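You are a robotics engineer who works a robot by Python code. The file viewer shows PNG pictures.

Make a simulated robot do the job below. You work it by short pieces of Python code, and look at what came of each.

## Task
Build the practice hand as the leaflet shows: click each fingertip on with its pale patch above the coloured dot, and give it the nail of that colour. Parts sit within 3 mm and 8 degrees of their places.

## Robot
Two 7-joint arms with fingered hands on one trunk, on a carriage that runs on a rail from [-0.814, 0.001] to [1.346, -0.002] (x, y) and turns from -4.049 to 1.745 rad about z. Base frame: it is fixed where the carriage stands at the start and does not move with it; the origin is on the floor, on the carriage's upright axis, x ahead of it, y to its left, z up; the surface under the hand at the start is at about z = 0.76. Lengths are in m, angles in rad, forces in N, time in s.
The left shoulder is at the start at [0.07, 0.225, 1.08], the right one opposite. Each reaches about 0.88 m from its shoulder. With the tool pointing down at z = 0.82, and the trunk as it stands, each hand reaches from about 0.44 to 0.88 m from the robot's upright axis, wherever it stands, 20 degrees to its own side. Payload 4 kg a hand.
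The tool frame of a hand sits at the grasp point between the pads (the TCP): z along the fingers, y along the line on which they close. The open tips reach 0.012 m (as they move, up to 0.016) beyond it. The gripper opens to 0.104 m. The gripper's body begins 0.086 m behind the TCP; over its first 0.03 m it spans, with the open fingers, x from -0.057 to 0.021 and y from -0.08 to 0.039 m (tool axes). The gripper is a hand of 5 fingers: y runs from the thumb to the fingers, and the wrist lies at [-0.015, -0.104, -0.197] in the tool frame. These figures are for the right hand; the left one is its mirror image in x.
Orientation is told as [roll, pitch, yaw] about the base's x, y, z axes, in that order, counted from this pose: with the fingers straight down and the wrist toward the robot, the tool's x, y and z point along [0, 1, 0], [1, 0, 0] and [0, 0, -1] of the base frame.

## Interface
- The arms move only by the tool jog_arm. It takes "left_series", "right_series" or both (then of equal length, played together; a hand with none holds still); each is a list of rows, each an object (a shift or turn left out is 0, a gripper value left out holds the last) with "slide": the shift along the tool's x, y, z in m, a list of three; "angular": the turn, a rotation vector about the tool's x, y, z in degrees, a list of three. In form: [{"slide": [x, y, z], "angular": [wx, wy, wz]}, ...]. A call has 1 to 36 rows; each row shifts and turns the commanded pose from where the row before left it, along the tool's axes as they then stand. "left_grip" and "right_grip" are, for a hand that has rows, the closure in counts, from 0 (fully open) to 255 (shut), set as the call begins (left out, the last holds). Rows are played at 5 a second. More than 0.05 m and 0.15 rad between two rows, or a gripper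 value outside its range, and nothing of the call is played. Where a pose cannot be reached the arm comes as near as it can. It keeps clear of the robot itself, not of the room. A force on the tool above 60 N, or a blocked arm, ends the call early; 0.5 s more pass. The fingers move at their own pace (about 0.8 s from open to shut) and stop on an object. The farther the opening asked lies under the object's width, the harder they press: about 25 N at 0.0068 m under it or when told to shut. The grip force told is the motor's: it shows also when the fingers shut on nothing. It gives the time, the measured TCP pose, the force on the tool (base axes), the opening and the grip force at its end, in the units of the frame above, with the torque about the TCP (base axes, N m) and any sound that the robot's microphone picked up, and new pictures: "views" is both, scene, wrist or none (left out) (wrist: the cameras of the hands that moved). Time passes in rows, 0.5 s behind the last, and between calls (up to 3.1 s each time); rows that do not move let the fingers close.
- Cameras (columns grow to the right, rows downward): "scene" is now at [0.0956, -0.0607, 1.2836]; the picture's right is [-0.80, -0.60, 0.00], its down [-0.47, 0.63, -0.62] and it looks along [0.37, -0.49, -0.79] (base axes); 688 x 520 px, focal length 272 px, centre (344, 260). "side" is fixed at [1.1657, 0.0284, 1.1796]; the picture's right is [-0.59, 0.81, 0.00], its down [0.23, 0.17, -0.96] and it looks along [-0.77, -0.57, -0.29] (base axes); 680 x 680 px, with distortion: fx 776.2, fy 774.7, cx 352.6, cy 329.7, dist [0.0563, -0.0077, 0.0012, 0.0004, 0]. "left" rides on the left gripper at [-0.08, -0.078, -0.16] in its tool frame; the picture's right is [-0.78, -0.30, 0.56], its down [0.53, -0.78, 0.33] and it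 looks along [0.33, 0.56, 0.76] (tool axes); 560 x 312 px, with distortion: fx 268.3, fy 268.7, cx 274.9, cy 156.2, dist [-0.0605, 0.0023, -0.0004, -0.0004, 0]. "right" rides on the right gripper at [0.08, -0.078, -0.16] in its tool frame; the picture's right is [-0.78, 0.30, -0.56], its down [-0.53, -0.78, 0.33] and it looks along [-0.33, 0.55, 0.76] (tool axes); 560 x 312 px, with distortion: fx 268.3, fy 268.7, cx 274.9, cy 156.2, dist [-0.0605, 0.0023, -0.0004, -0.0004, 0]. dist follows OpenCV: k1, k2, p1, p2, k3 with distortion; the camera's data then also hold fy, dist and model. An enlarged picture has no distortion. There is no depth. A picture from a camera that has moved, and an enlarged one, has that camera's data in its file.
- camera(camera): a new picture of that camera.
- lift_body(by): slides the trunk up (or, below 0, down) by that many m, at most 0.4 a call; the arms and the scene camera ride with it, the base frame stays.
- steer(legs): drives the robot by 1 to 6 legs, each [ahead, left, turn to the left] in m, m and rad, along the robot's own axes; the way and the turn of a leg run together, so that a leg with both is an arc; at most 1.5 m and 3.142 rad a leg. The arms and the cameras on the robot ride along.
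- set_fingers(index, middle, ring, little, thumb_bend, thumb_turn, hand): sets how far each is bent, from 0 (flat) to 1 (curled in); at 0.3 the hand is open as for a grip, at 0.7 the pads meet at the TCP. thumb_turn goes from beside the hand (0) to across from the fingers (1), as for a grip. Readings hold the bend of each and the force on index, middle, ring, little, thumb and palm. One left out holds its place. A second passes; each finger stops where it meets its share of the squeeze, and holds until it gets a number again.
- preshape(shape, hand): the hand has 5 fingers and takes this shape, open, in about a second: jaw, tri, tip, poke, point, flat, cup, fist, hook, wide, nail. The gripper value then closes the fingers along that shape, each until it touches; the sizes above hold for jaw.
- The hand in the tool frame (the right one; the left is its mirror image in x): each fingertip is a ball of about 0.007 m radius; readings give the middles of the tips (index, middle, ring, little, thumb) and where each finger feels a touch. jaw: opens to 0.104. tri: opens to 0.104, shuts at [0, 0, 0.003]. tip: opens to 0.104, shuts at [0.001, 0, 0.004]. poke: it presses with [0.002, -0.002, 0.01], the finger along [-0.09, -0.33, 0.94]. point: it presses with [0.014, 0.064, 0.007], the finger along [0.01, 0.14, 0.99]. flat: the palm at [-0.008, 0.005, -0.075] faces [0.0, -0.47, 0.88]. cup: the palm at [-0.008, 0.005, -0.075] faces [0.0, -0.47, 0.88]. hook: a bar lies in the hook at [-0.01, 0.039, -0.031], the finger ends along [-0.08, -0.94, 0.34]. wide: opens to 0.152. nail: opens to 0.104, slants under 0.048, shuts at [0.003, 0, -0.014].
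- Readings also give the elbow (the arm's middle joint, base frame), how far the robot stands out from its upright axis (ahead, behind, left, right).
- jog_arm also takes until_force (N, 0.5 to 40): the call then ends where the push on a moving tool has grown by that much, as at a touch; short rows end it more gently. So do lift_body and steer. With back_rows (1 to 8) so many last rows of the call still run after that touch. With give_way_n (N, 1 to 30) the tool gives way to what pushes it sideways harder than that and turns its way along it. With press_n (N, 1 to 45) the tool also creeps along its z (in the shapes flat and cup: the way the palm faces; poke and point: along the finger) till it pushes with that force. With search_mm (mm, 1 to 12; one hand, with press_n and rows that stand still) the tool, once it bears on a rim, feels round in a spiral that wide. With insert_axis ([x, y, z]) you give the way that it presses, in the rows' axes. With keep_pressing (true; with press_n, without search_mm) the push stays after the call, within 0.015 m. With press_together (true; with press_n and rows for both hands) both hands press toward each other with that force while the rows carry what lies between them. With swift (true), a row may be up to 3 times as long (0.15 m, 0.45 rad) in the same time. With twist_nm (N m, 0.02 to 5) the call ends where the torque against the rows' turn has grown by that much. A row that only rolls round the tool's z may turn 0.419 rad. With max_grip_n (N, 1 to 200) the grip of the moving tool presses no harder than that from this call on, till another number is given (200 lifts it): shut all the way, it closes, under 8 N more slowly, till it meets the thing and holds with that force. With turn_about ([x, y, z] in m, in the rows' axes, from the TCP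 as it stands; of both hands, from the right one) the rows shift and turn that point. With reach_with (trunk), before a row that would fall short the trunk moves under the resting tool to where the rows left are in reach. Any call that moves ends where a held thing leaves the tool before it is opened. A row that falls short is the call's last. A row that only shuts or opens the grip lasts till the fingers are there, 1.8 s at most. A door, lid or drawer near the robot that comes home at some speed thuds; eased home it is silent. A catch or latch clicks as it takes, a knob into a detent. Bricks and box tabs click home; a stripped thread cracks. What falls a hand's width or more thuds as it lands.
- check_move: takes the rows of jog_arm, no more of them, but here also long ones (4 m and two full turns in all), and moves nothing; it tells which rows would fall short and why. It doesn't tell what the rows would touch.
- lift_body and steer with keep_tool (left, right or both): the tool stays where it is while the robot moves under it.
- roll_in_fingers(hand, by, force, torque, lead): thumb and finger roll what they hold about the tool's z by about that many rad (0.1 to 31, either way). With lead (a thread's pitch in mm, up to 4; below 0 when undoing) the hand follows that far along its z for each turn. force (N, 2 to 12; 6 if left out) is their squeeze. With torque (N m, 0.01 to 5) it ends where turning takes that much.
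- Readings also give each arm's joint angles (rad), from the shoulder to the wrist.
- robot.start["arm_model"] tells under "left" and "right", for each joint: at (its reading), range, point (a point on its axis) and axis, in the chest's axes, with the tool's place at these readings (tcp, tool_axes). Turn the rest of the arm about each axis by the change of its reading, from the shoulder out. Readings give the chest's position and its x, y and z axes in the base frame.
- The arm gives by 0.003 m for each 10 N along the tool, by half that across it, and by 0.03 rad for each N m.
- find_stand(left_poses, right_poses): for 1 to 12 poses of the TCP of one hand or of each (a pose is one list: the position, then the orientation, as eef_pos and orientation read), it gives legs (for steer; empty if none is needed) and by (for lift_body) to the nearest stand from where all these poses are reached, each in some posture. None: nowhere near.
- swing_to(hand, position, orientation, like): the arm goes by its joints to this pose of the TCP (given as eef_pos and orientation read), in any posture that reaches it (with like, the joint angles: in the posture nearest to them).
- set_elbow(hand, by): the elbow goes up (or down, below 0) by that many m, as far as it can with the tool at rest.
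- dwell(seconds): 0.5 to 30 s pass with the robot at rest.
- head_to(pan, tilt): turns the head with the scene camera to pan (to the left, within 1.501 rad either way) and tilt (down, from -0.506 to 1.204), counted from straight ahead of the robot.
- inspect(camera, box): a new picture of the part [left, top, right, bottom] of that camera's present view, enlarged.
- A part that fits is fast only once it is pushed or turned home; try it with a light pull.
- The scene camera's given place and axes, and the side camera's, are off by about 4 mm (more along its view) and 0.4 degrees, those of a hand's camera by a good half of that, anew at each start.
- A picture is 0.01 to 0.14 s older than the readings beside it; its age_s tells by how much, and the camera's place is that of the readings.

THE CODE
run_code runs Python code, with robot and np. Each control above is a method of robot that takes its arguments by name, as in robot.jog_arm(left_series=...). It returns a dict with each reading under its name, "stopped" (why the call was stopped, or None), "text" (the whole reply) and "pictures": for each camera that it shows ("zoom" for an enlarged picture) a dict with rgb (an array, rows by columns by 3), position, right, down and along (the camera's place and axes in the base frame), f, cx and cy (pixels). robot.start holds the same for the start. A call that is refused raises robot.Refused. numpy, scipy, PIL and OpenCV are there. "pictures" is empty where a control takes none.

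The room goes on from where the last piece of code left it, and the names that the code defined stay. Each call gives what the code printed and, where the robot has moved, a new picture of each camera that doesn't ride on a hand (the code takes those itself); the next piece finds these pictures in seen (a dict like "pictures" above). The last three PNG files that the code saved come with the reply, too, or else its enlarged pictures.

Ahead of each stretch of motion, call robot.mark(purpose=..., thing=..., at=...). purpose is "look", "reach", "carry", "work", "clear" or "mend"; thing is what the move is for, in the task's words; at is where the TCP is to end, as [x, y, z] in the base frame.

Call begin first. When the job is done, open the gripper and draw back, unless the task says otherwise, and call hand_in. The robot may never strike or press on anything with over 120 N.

Request:
begin()

```text
The code runs in /workdir/runs/start0.
time: 0.0
left_eef_pos: [0.6175, -0.0598, 1.065]
left_orientation: [-0.001, 0.0, 0.0]
left_contact_force: [-1.0, -0.8, 0.4]
left_wrist_torque: [-0.01, -0.01, 0.02]
left_gripper_width: 0.1034
left_gripper_force: 0.1
left_shape: jaw
left_bend: [0.3, 0.3, 0.3, 0.3, 0.3, 0.97]
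left_finger forces: [0.0, 0.0, 0.0, 0.0, 0.0, 0.0]
left_fingertips: [[-0.0061, 0.0576, 0.0033], [0.0111, 0.0584, 0.0041], [0.028, 0.0603, 0.0001], [0.0437, 0.0576, -0.0189], [0.0005, -0.0588, 0.0025]]
left_joint angles: [1.581, -0.005, -0.981, 1.297, 0.766, -1.847, 0.984]
left_elbow: [0.409, 0.2082, 1.0922]
right_eef_pos: [0.3953, -0.4824, 1.0704]
right_orientation: [-0.005, -0.001, 0.001]
right_contact_force: [1.2, -0.6, 0.3]
right_wrist_torque: [0.02, 0.01, -0.04]
right_gripper_width: 0.1038
right_gripper_force: 0.2
right_shape: jaw
right_bend: [0.3, 0.3, 0.3, 0.3, 0.3, 0.97]
right_finger forces: [0.0, 0.0, 0.1, 0.0, 0.0, 0.0]
right_fingertips: [[0.0063, 0.058, 0.0022], [-0.0112, 0.0598, 0.0039], [-0.0285, 0.0587, 0.0], [-0.0431, 0.0566, -0.0192], [-0.0001, -0.0591, 0.0032]]
right_joint angles: [0.105, 1.367, 0.731, 1.969, 1.477, -1.805, 0.264]
right_elbow: [0.0924, -0.5596, 1.0257]
trunk travel left (down, up): [-0.575, 0.365]
robot x, y, heading: [-0.0005, 0.0014, 0.005]
stands out: [1.566, 1.034, 0.29, 0.626]
chest position: [0.0001, -0.0003, 1.081]
chest axes: [[1.0, 0.0, 0.0], [0.0, 1.0, 0.0], [0.0, 0.0, 1.0]]
head pan, tilt: [-0.927, 0.906]
at 0 s; pictures: scene, side
```

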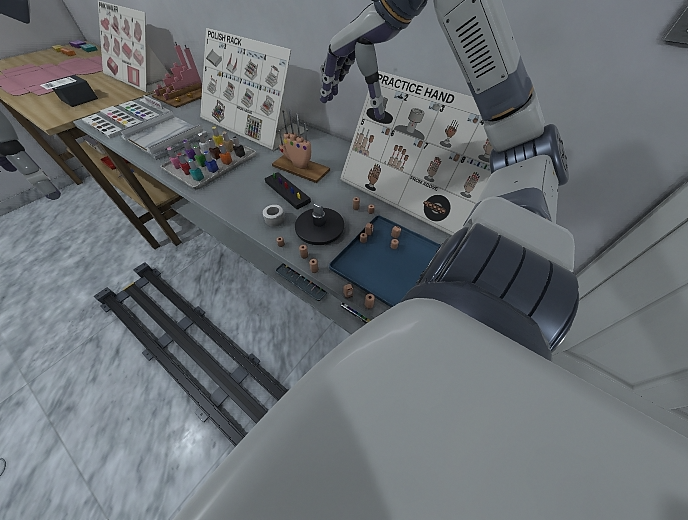

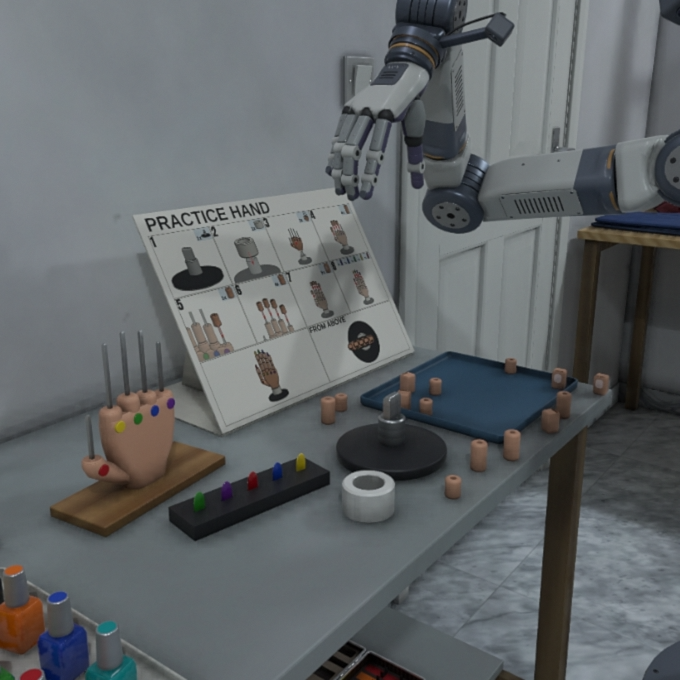

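```python
import numpy as np, cv2
from PIL import Image
print(robot.start.keys())
print(robot.start['arm_model'])
def save(p,name,scale=1):
    im=Image.fromarray(p['rgb'])
    if scale!=1: im=im.resize((int(im.width*scale),int(im.height*scale)),Image.LANCZOS)
    im.save(name)
def insp(cam,box,name=None):
    r=robot.inspect(camera=cam,box=box)
    p=r['pictures']['zoom']
    if name: save(p,name)
    return p
p=insp('side',[125,180,425,440],'a.png')
print({k:(v if k!='rgb' else v.shape) for k,v in p.items()})
p=insp('scene',[335,65,505,235],'b.png')
```

```text
dict_keys(['stopped', 'text', 'time', 'left_eef_pos', 'left_orientation', 'left_contact_force', 'left_wrist_torque', 'left_gripper_width', 'left_gripper_force', 'left_shape', 'left_bend', 'left_finger forces', 'left_fingertips', 'left_joint angles', 'left_elbow', 'right_eef_pos', 'right_orientation', 'right_contact_force', 'right_wrist_torque', 'right_gripper_width', 'right_gripper_force', 'right_shape', 'right_bend', 'right_finger forces', 'right_fingertips', 'right_joint angles', 'right_elbow', 'trunk travel left (down, up)', 'robot x, y, heading', 'stands out', 'chest position', 'chest axes', 'head pan, tilt', 'pictures', 'arm_model'])
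{'left': {'at': [1.58109, -0.00506, -0.9814, 1.29626, 0.76637, -1.84673, 0.98489], 'range': [[-1.15192, 2.96706], [-0.40143, 2.56563], [-2.56563, 2.56563], [0.03491, 2.51327], [-2.86234, 2.86234], [-2.00713, 2.00713], [-3.00197, 3.00197]], 'point': [[0.07, 0.155, 0.0], [0.07, 0.225, 0.0], [0.172, 0.2245, 0.0011], [0.4098, 0.2067, 0.0146], [0.4558, 0.129, 0.0669], [0.5127, -0.0454, 0.1839], [0.5458, -0.0454, 0.14]], 'axis': [[0.0, -1.0, 0.0], [-0.0103, 0.0, 0.9999], [-0.9999, 0.005, -0.0103], [0.0058, -0.5558, -0.8313], [-0.2615, 0.8015, -0.5378], [-0.6652, -0.5534, -0.5013], [-0.6016, -0.0003, 0.7988]], 'slides': [False, False, False, False, False, False, False], 'tcp': [0.6172, -0.0604, -0.0134], 'tool_axes': [[-0.0005, 1.0, -0.0001], [1.0, 0.0005, -0.0002], [-0.0002, -0.0001, -1.0]]}, 'right': {'at': [0.10507, 1.36729, 0.73182, 1.96891, 1.4762, -1.80554, 0.26267], 'range': [[-1.15192, 2.96706], [-0.40143, 2.56563], [-2.56563, 2.56563], [0.03491, 2.51327], [-2.86234, 2.86234], [-2.00713, 2.00713], [-3.00197, 3.00197]], 'point': [[0.07, -0.155, 0.0], [0.07, -0.225, 0.0], [0.0721, -0.3249, -0.0205], [0.0906, -0.5607, -0.0538], [0.1587, -0.5537, 0.025], [0.2916, -0.4981, 0.1881], [0.3246, -0.4982, 0.1442]], 'axis': [[0.0, -1.0, 0.0], [-0.9945, 0.0, -0.1049], [0.0212, -0.9794, -0.201], [-0.741, -0.1504, 0.6545], [0.6105, 0.2552, 0.7498], [0.2084, -0.9651, 0.1587], [0.6012, -0.0016, -0.7991]], 'slides': [False, False, False, False, False, False, False], 'tcp': [0.3958, -0.4836, -0.0093], 'tool_axes': [[-0.0009, 1.0, -0.0026], [1.0, 0.0009, -0.0008], [-0.0008, -0.0026, -1.0]]}}
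{'position': array([1.1657, 0.0284, 1.1796]), 'right': array([-0.5931,  0.8051,  0.    ]), 'down': array([ 0.235 ,  0.1731, -0.9565]), 'along': array([-0.7701, -0.5673, -0.2918]), 'f': 1765.2, 'cx': 515.3, 'cy': 384.6, 'age_s': 0.041, 'rgb': (680, 680, 3)}
at 0 s; pictures: a.png, b.png
```

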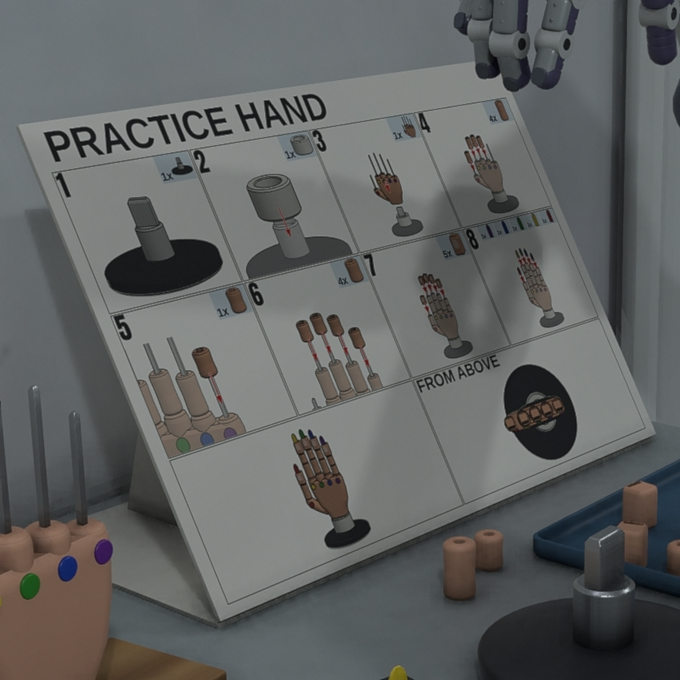

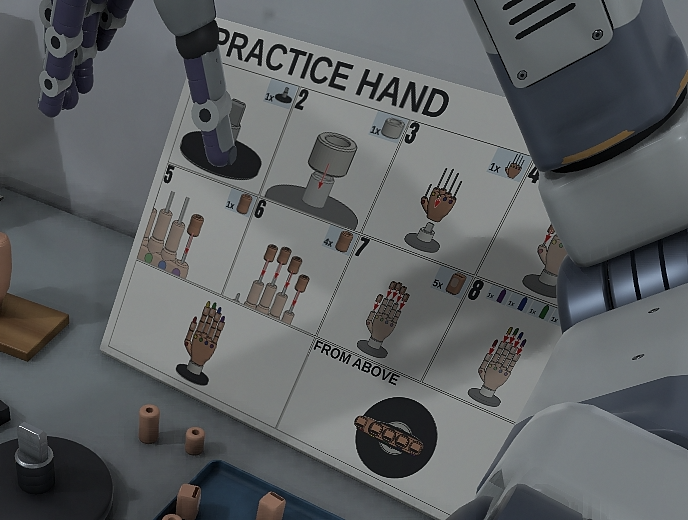

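```python
def bright(p,name,g=0.7,scale=1.5):
    a=(255*(p['rgb']/255.)**g).astype(np.uint8)
    im=Image.fromarray(a); im=im.resize((int(im.width*scale),int(im.height*scale)),Image.LANCZOS); im.save(name)
bright(insp('side',[255,200,375,320]),'a.png')
bright(insp('side',[170,275,290,395]),'b.png')
bright(insp('side',[280,255,400,375]),'c.png')
```

```text
at 0 s; pictures: a.png, b.png, c.png
```

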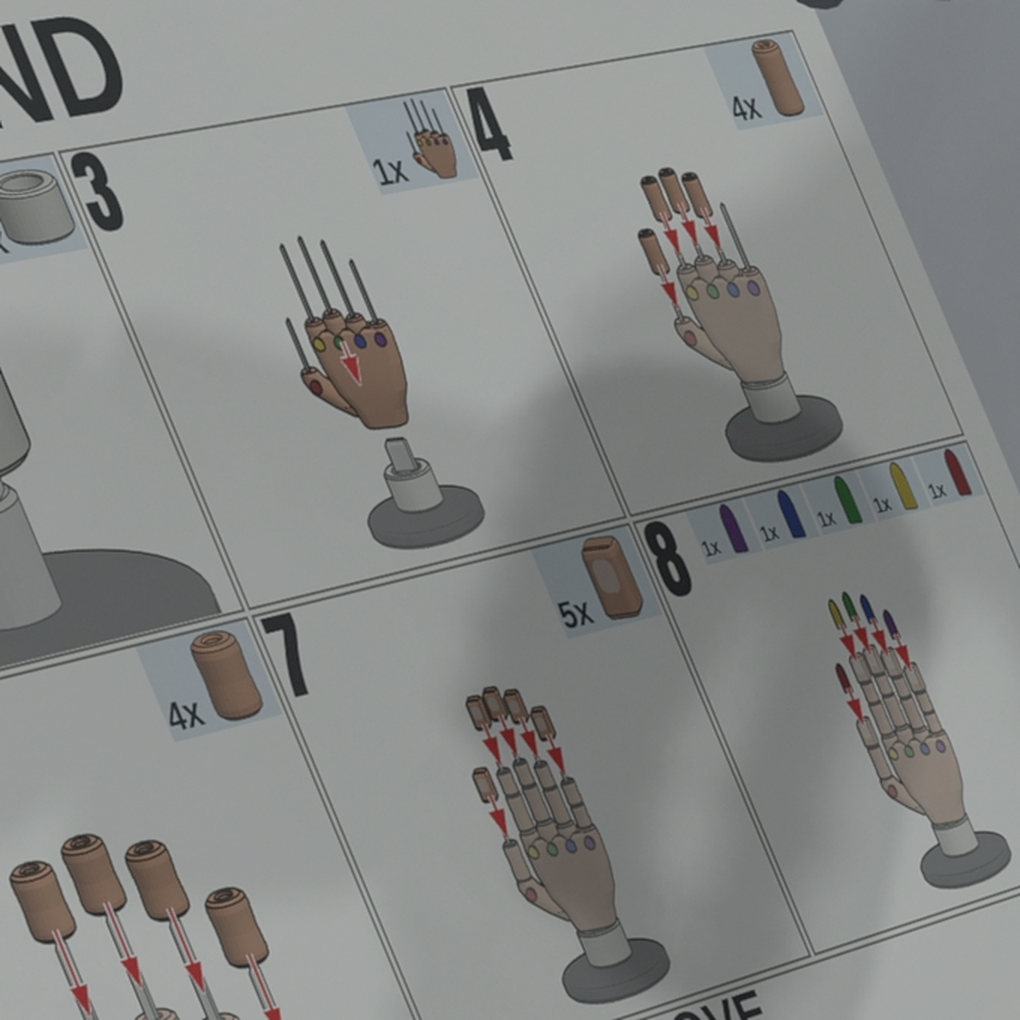

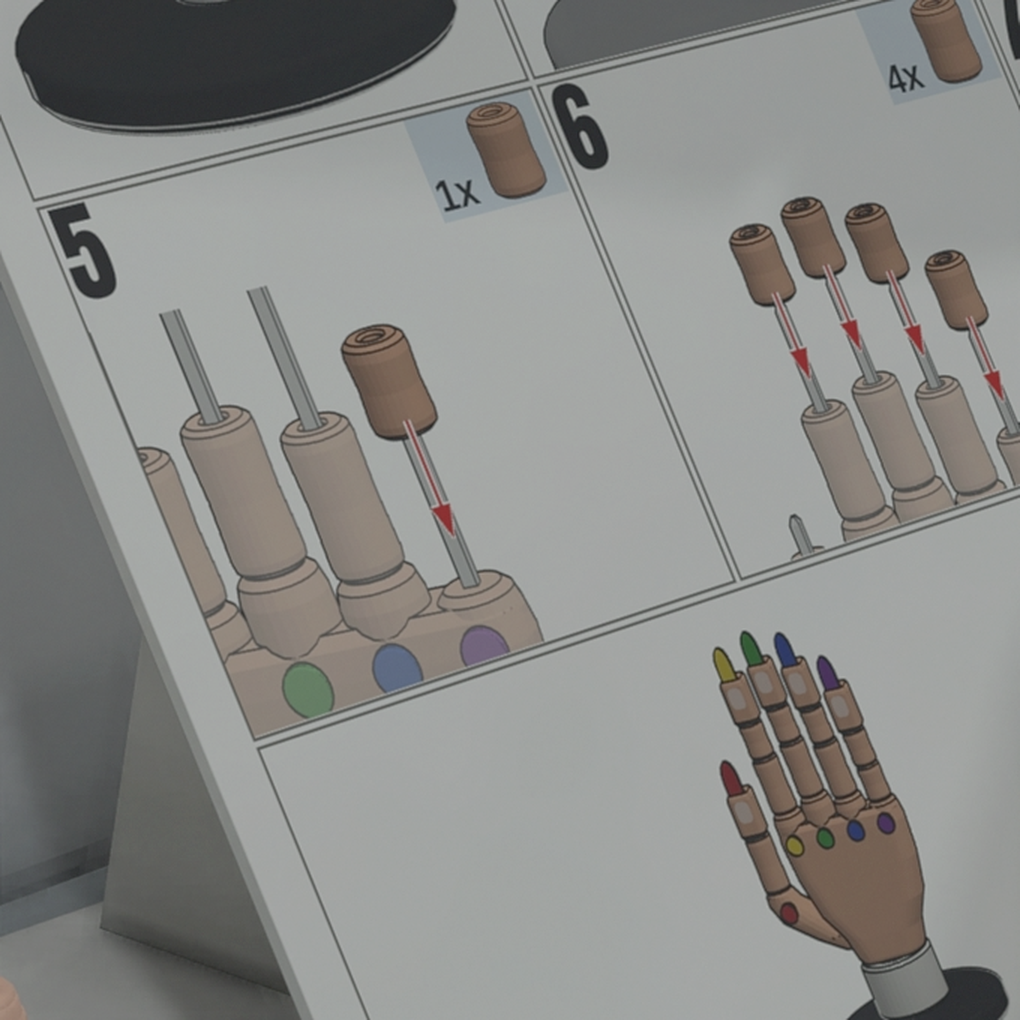

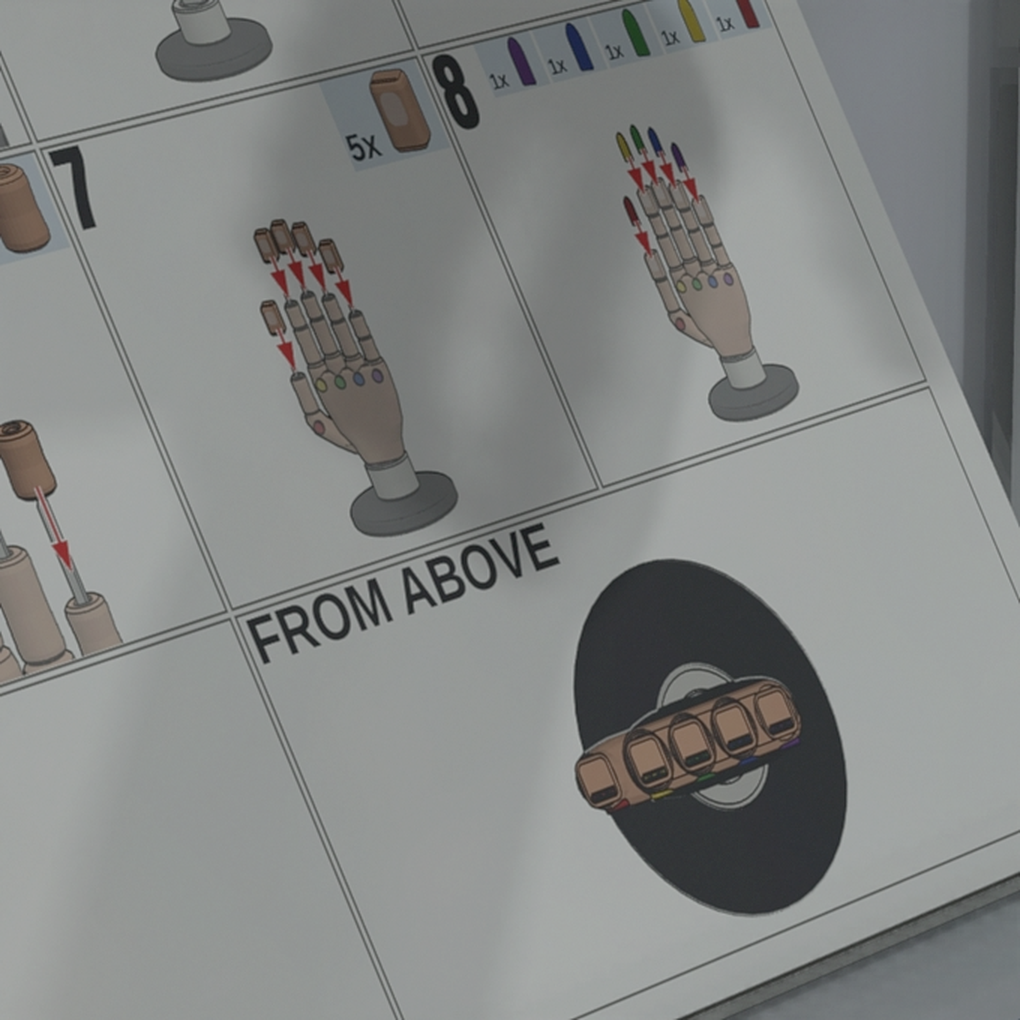

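```python
bright(insp('side',[305,340,465,500]),'a.png')
bright(insp('side',[465,340,625,500]),'b.png')
bright(insp('side',[40,320,240,540]),'c.png')
```

```text
at 0 s; pictures: a.png, b.png, c.png
```

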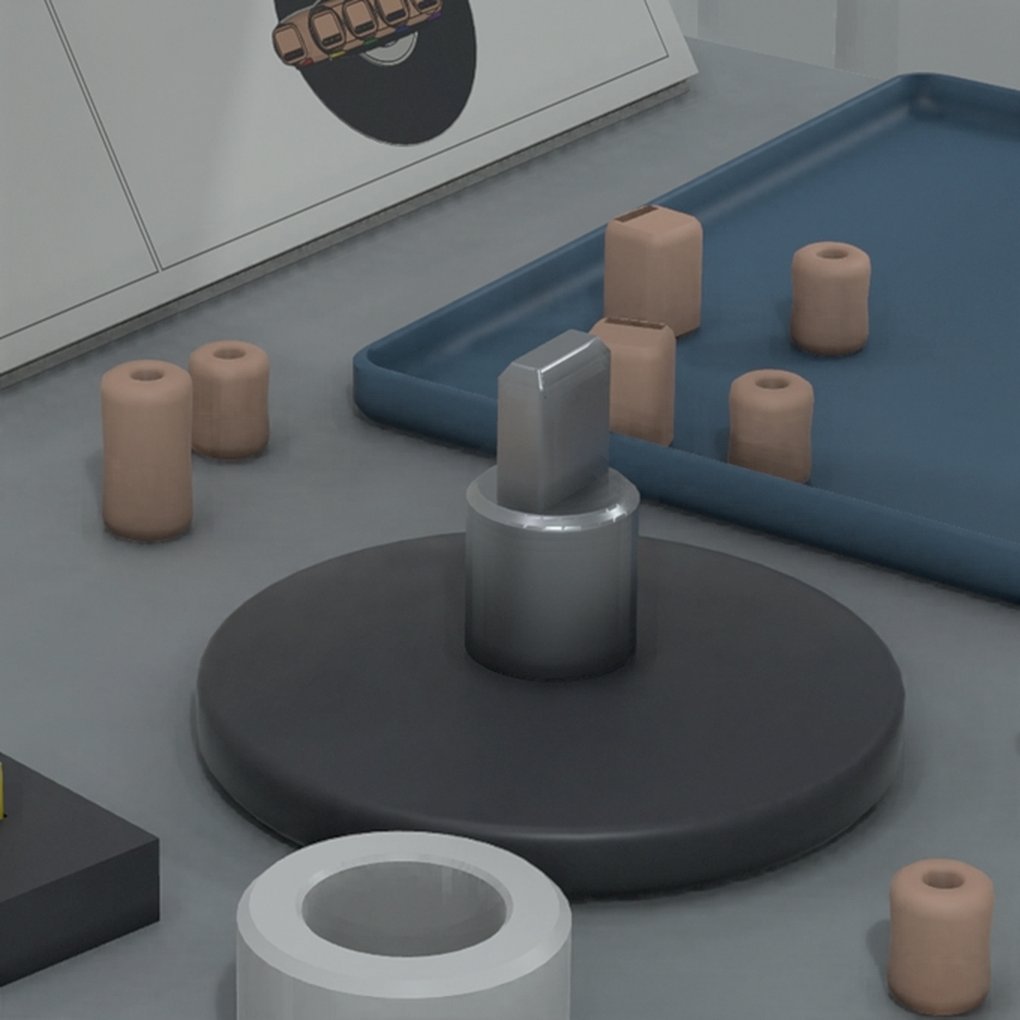

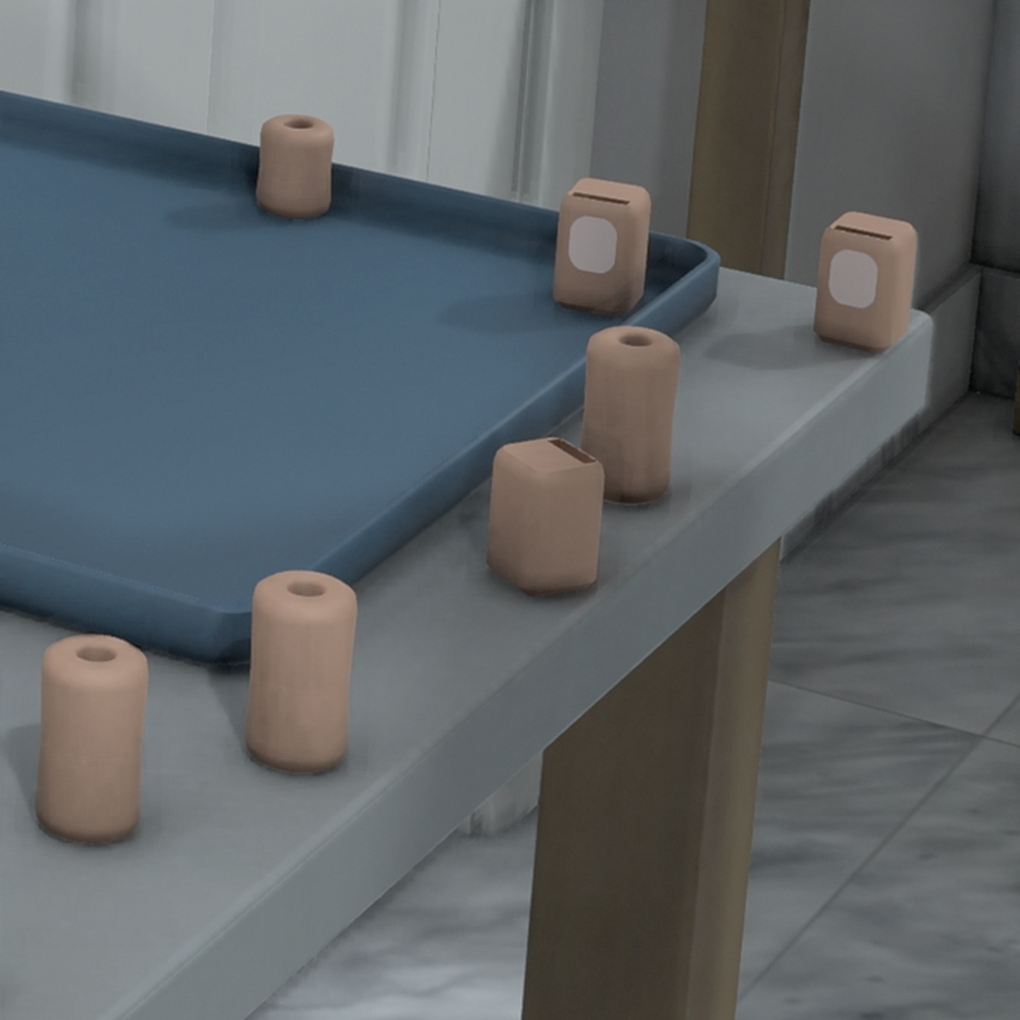

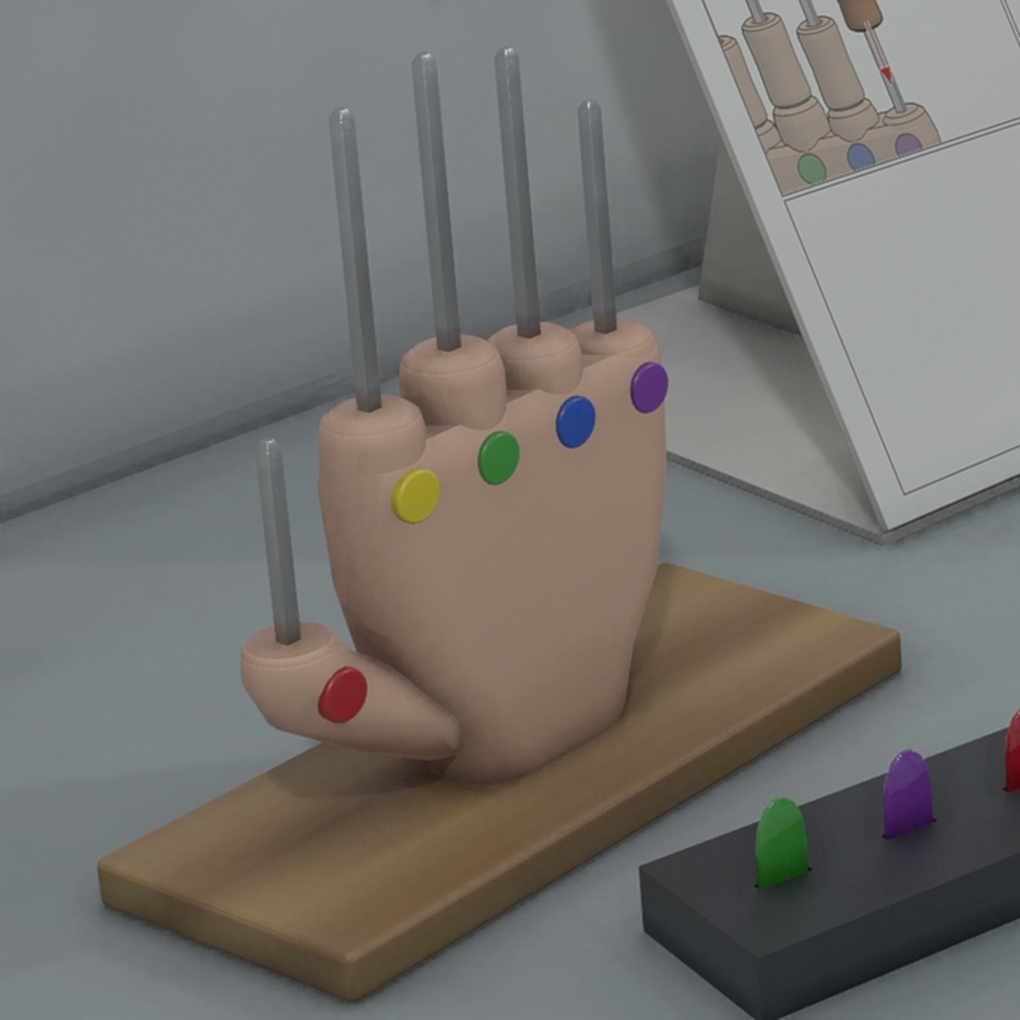

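```python
bright(insp('scene',[250,110,370,230]),'a.png')
bright(insp('scene',[260,185,380,305]),'b.png')
bright(insp('scene',[320,200,440,320]),'c.png')
```

```text
at 0 s; pictures: a.png, b.png, c.png
```

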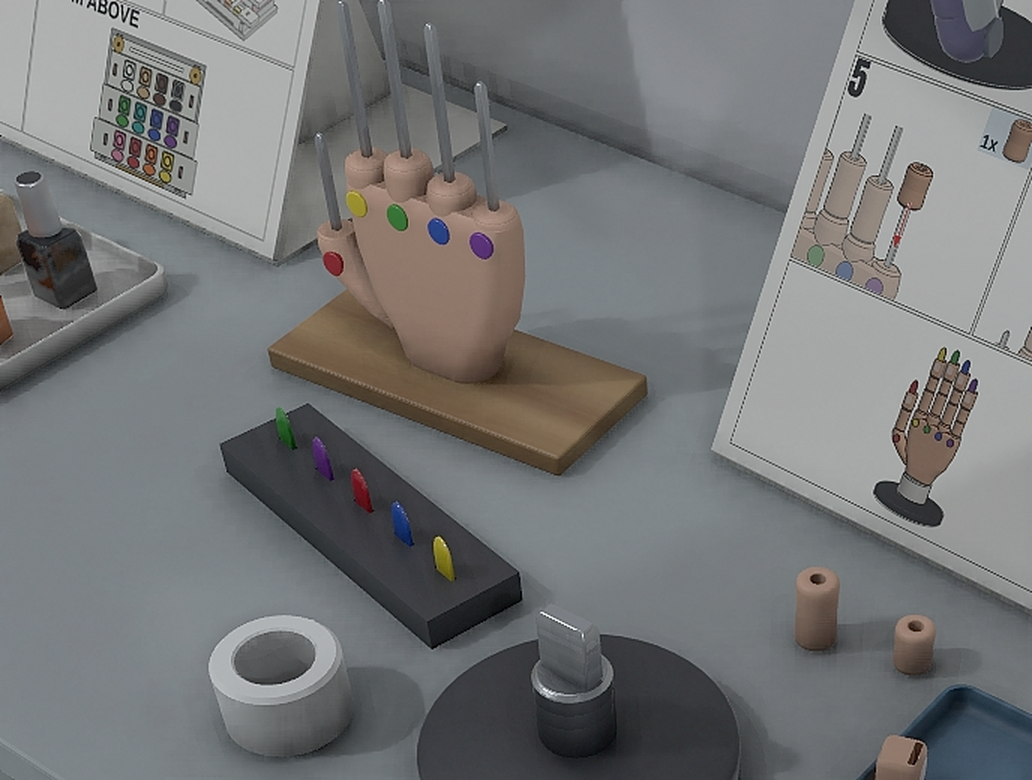

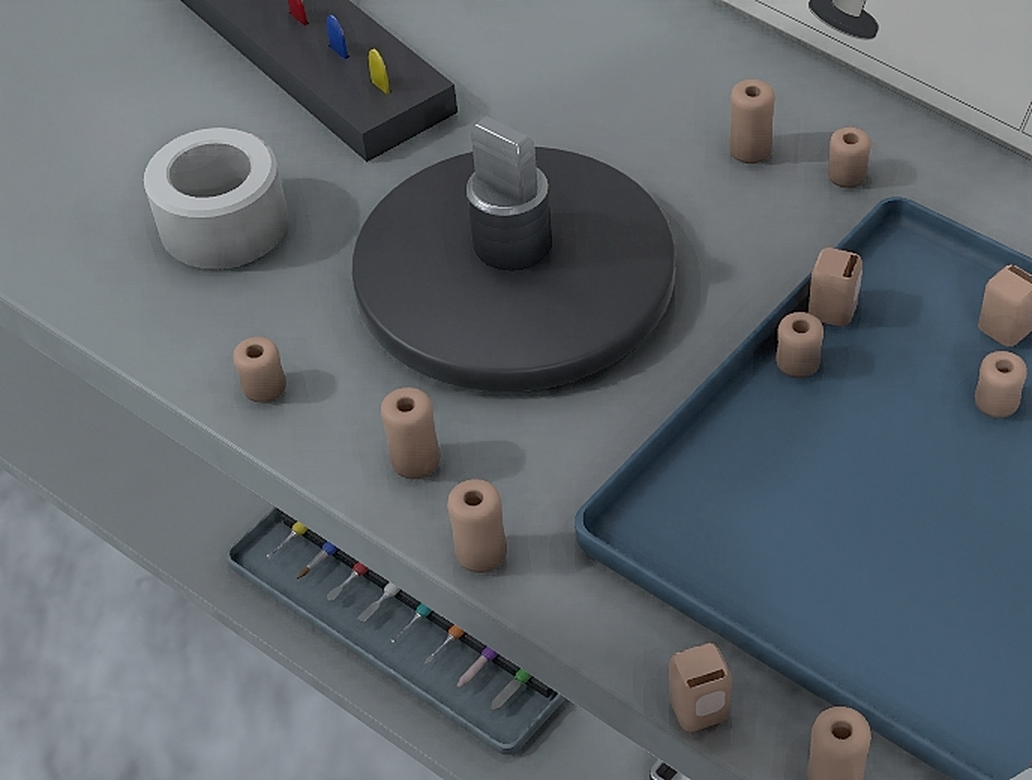

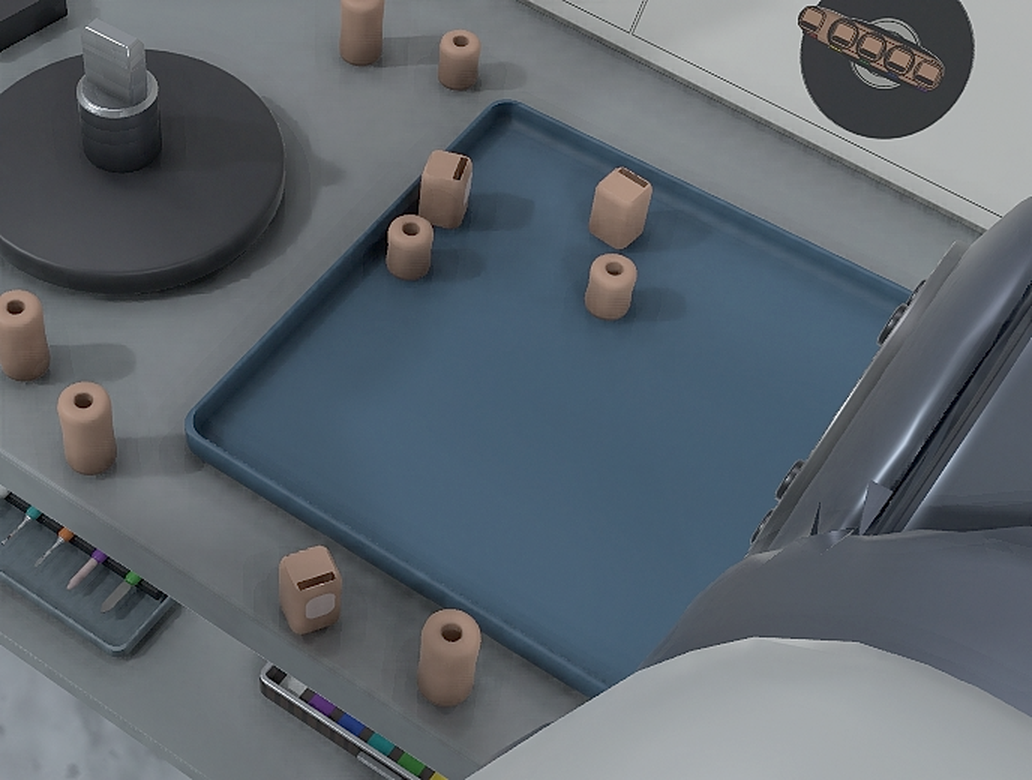

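```python
def ray(p,u,v):
    d=p['along']+p['right']*(u-p['cx'])/p['f']+p['down']*(v-p['cy'])/p['f']
    return np.array(p['position'],float),d/np.linalg.norm(d)
def onz(p,u,v,z):
    o,d=ray(p,u,v); return o+d*(z-o[2])/d[2]
def proj(p,X):
    X=np.array(X,float)-p['position']
    z=X@p['along']; return np.array([p['cx']+p['f']*(X@p['right'])/z,p['cy']+p['f']*(X@p['down'])/z]).T
def tri(*obs):
    A=np.zeros((3,3));b=np.zeros(3);R=[]
    for p,u,v in obs:
        o,d=ray(p,u,v);M=np.eye(3)-np.outer(d,d);A+=M;b+=M@o;R.append((o,M))
    X=np.linalg.solve(A,b)
    return X,[np.linalg.norm(M@(X-o)) for o,M in R]
sA=insp('side',[305,340,465,500]); sB=insp('side',[465,340,625,500]); sC=insp('side',[40,320,240,540])
cA=insp('scene',[250,110,370,230]); cB=insp('scene',[260,185,380,305]); cC=insp('scene',[320,200,440,320])
def T(*obs):
    X,e=tri(*[(p,u/1.5,v/1.5) for p,u,v in obs]); return np.round(X,4),np.round(e,4)
print('long1',T((sA,146,374),(cB,752,91)))
print('short1',T((sA,229,353),(cB,849,138)))
print('short2',T((sA,772,383),(cB,800,323)))
print('short3',T((sA,832,253),(cB,1003,366)))
print('short4',T((sA,942,879),(cB,255,351)))
print('long2',T((sB,95,653),(cB,406,404)))
print('long3',T((sB,306,589),(cB,474,498)))
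print('long4',T((sB,636,339),(cB,842,730)))
print('cuff',T((sA,406,906),(cB,210,169)))
print('peg',T((sA,555,349),(cB,502,131)))
for n,a,b in [('thumb',(268,441),(320,134)),('ring',(506,50),(430,25)),('little',(588,102),(480,83))]:
    print(n,T((sC,*a),(cA,*b)))
for n,a,b in [('red',(343,694),(333,264)),('yel',(416,495),(357,203)),('gr',(499,457),(398,217)),('blue',(576,421),(438,231)),('pur',(650,387),(482,245)),('woodcorner',(354,962),(270,347)),('woodcorner2',(901,632),(557,458)),('woodbot',(901,670),(558,474)),('gnail',(782,798),(281,407))]:
    print(n,T((sC,*a),(cA,*b)))
print(cA['position'],cA['right'],cA['down'],cA['along'],cA['f'])
```

```text
long1 (array([ 0.4251, -0.5568,  0.7973]), array([0.0006, 0.0006]))
short1 (array([ 0.3824, -0.568 ,  0.7856]), array([0.0004, 0.0004]))
short2 (array([ 0.336 , -0.4622,  0.7899]), array([0.0006, 0.0006]))
short3 (array([ 0.2631, -0.4904,  0.7899]), array([0., 0.]))
short4 (array([ 0.4969, -0.3308,  0.7842]), array([0.0002, 0.0002]))
long2 (array([ 0.4244, -0.3382,  0.7967]), array([0.0004, 0.0004]))
long3 (array([ 0.3763, -0.32  ,  0.7967]), array([0.0006, 0.0006]))
long4 (array([ 0.2226, -0.3183,  0.7978]), array([0.0011, 0.0011]))
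cuff (array([ 0.5751, -0.3859,  0.7949]), array([0.0002, 0.0002]))
peg (array([ 0.4569, -0.4361,  0.8417]), array([0.0005, 0.0005]))
thumb (array([ 0.7471, -0.6032,  0.8731]), array([0.0013, 0.0013]))
ring (array([ 0.6713, -0.6105,  0.94  ]), array([0.0015, 0.0015]))
little (array([ 0.6477, -0.6128,  0.9213]), array([0.0014, 0.0014]))
red (array([ 0.7423, -0.5924,  0.8145]), array([0.0016, 0.0016]))
yel (array([ 0.7183, -0.5936,  0.8528]), array([0.0013, 0.0013]))
gr (array([ 0.6939, -0.5958,  0.8528]), array([0.0012, 0.0012]))
blue (array([ 0.6703, -0.5976,  0.853 ]), array([0.0013, 0.0013]))
pur (array([ 0.6459, -0.6006,  0.8529]), array([0.001, 0.001]))
woodcorner (array([ 0.7676, -0.5622,  0.7731]), array([0.0002, 0.0002]))
woodcorner2 (array([ 0.5905, -0.5787,  0.774 ]), array([0.0008, 0.0008]))
woodbot (array([ 0.5913, -0.5789,  0.764 ]), array([0.0004, 0.0004]))
gnail (array([ 0.6957, -0.5071,  0.7975]), array([0.0005, 0.0005]))
[ 0.0956 -0.0607  1.2836] [-0.8 -0.6  0. ] [-0.4725  0.6299 -0.6164] [ 0.3699 -0.4932 -0.7874] 1180.6
at 0 s; pictures: 016_zoom.png, 017_zoom.png, 018_zoom.png
```

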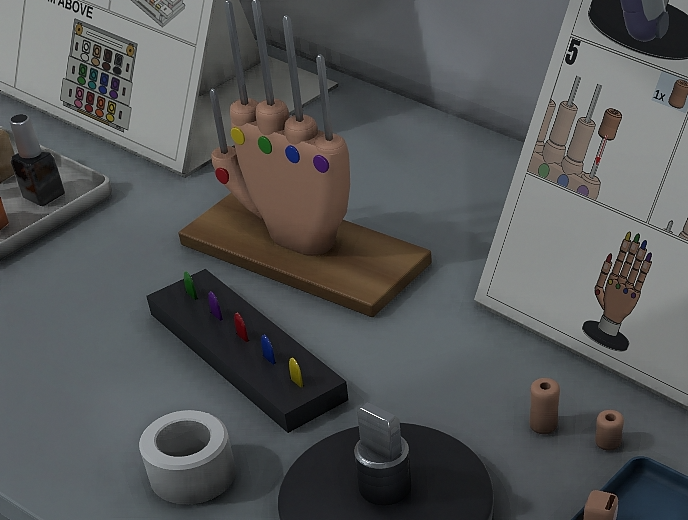

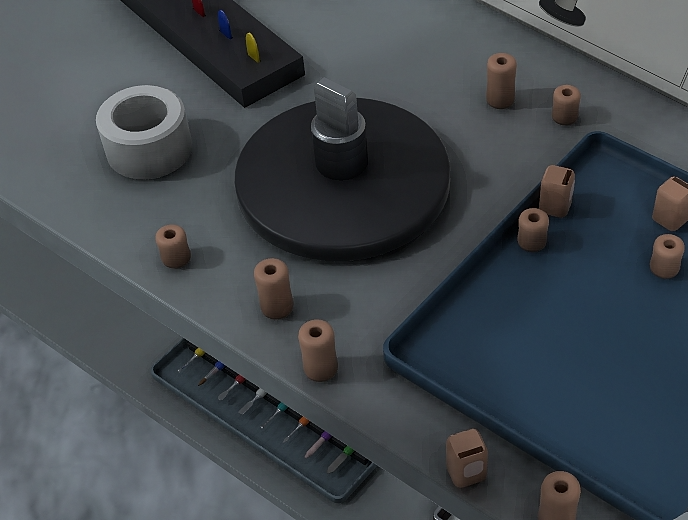

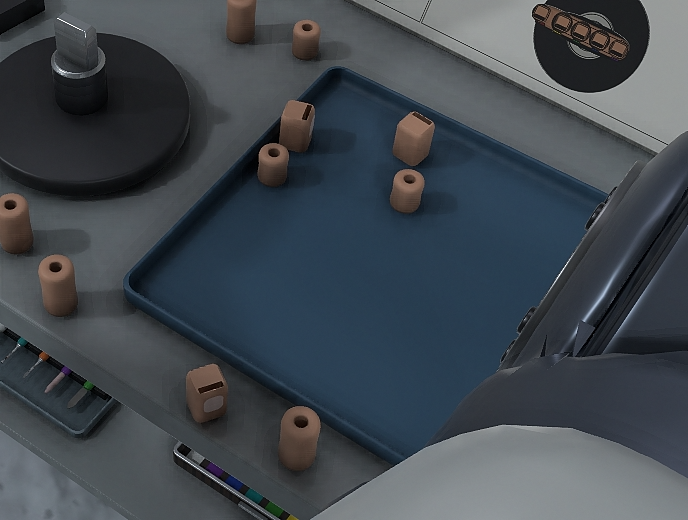

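```python
r=robot.camera(camera='right'); pr=r['pictures']['right']; save(pr,'a.png',2)
print({k:(v if k!='rgb' else v.shape) for k,v in pr.items()})
r=robot.camera(camera='left'); pl=r['pictures']['left']; save(pl,'b.png',2)
print(r['text'])
```

```text
{'position': array([ 0.3188, -0.4035,  1.2309]), 'right': array([ 0.2961, -0.7744,  0.5592]), 'down': array([-0.7761, -0.5363, -0.3318]), 'along': array([ 0.5567, -0.3357, -0.7598]), 'f': 268.3, 'cx': 274.9, 'cy': 156.2, 'fy': 268.7, 'dist': array([-0.0605,  0.0023, -0.0004, -0.0004,  0.    ]), 'model': 'radial', 'age_s': 0.041, 'rgb': (312, 560, 3)}
taken
at 0 s; pictures: a.png, b.png
```

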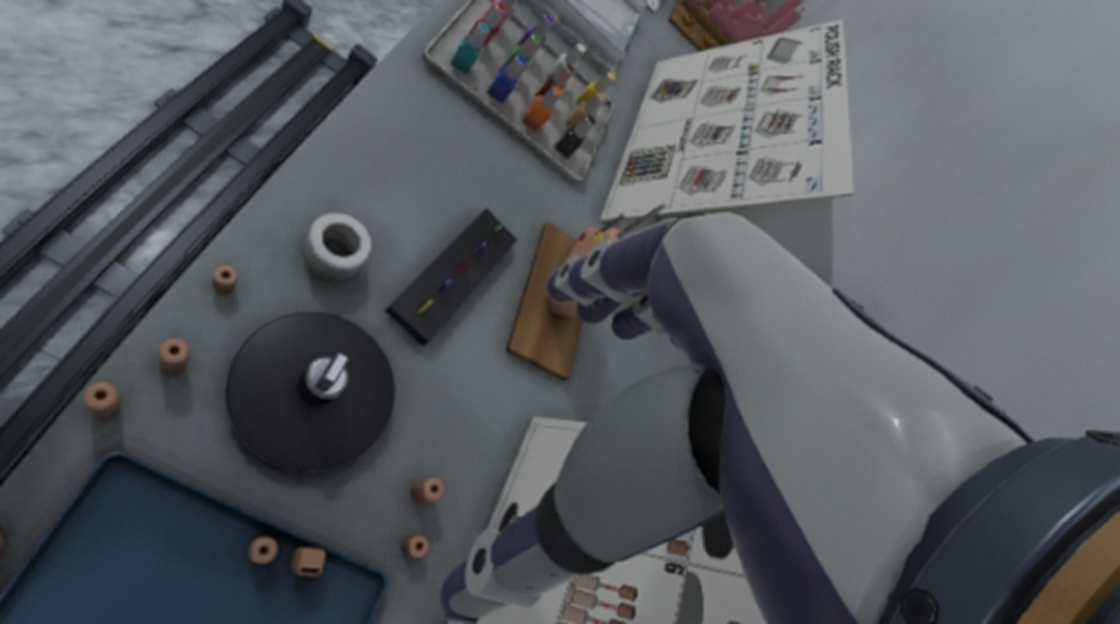

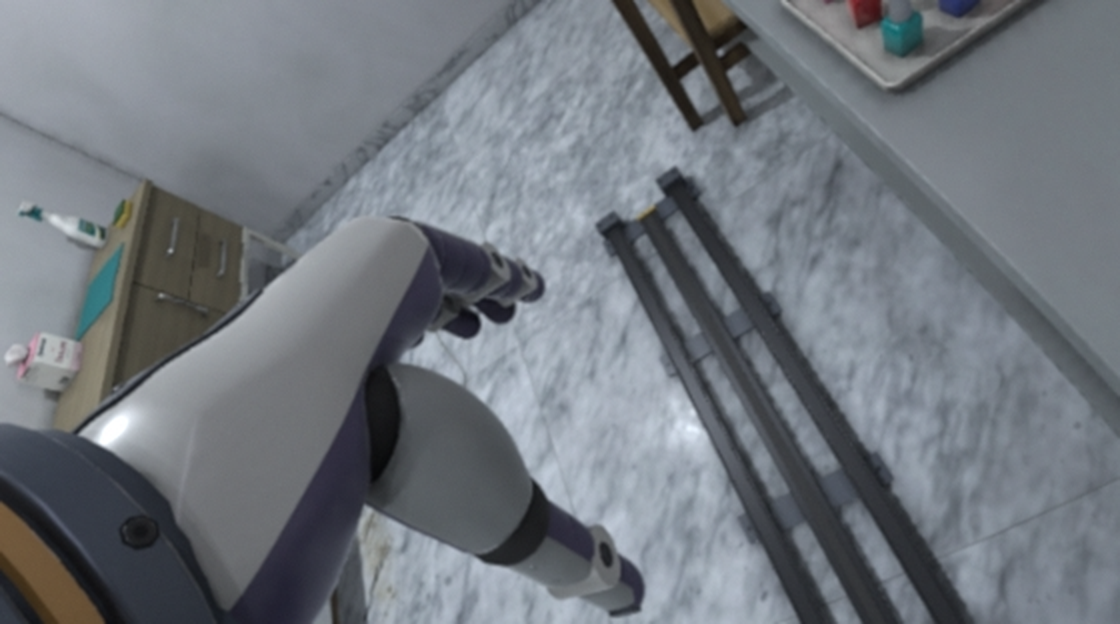

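```python
rA=insp('right',[105,150,205,240]); bright(rA,'a.png',scale=2)
rB=insp('right',[185,95,305,195]); bright(rB,'b.png',scale=2)
sD=insp('side',[180,430,320,540]); bright(sD,'c.png')
print(rA['rgb'].shape,rA['f'],rB['f'],sD['f'])
```

```text
(312, 560, 3) 902.0 829.9 3783.7
at 0 s; pictures: a.png, b.png, c.png
```

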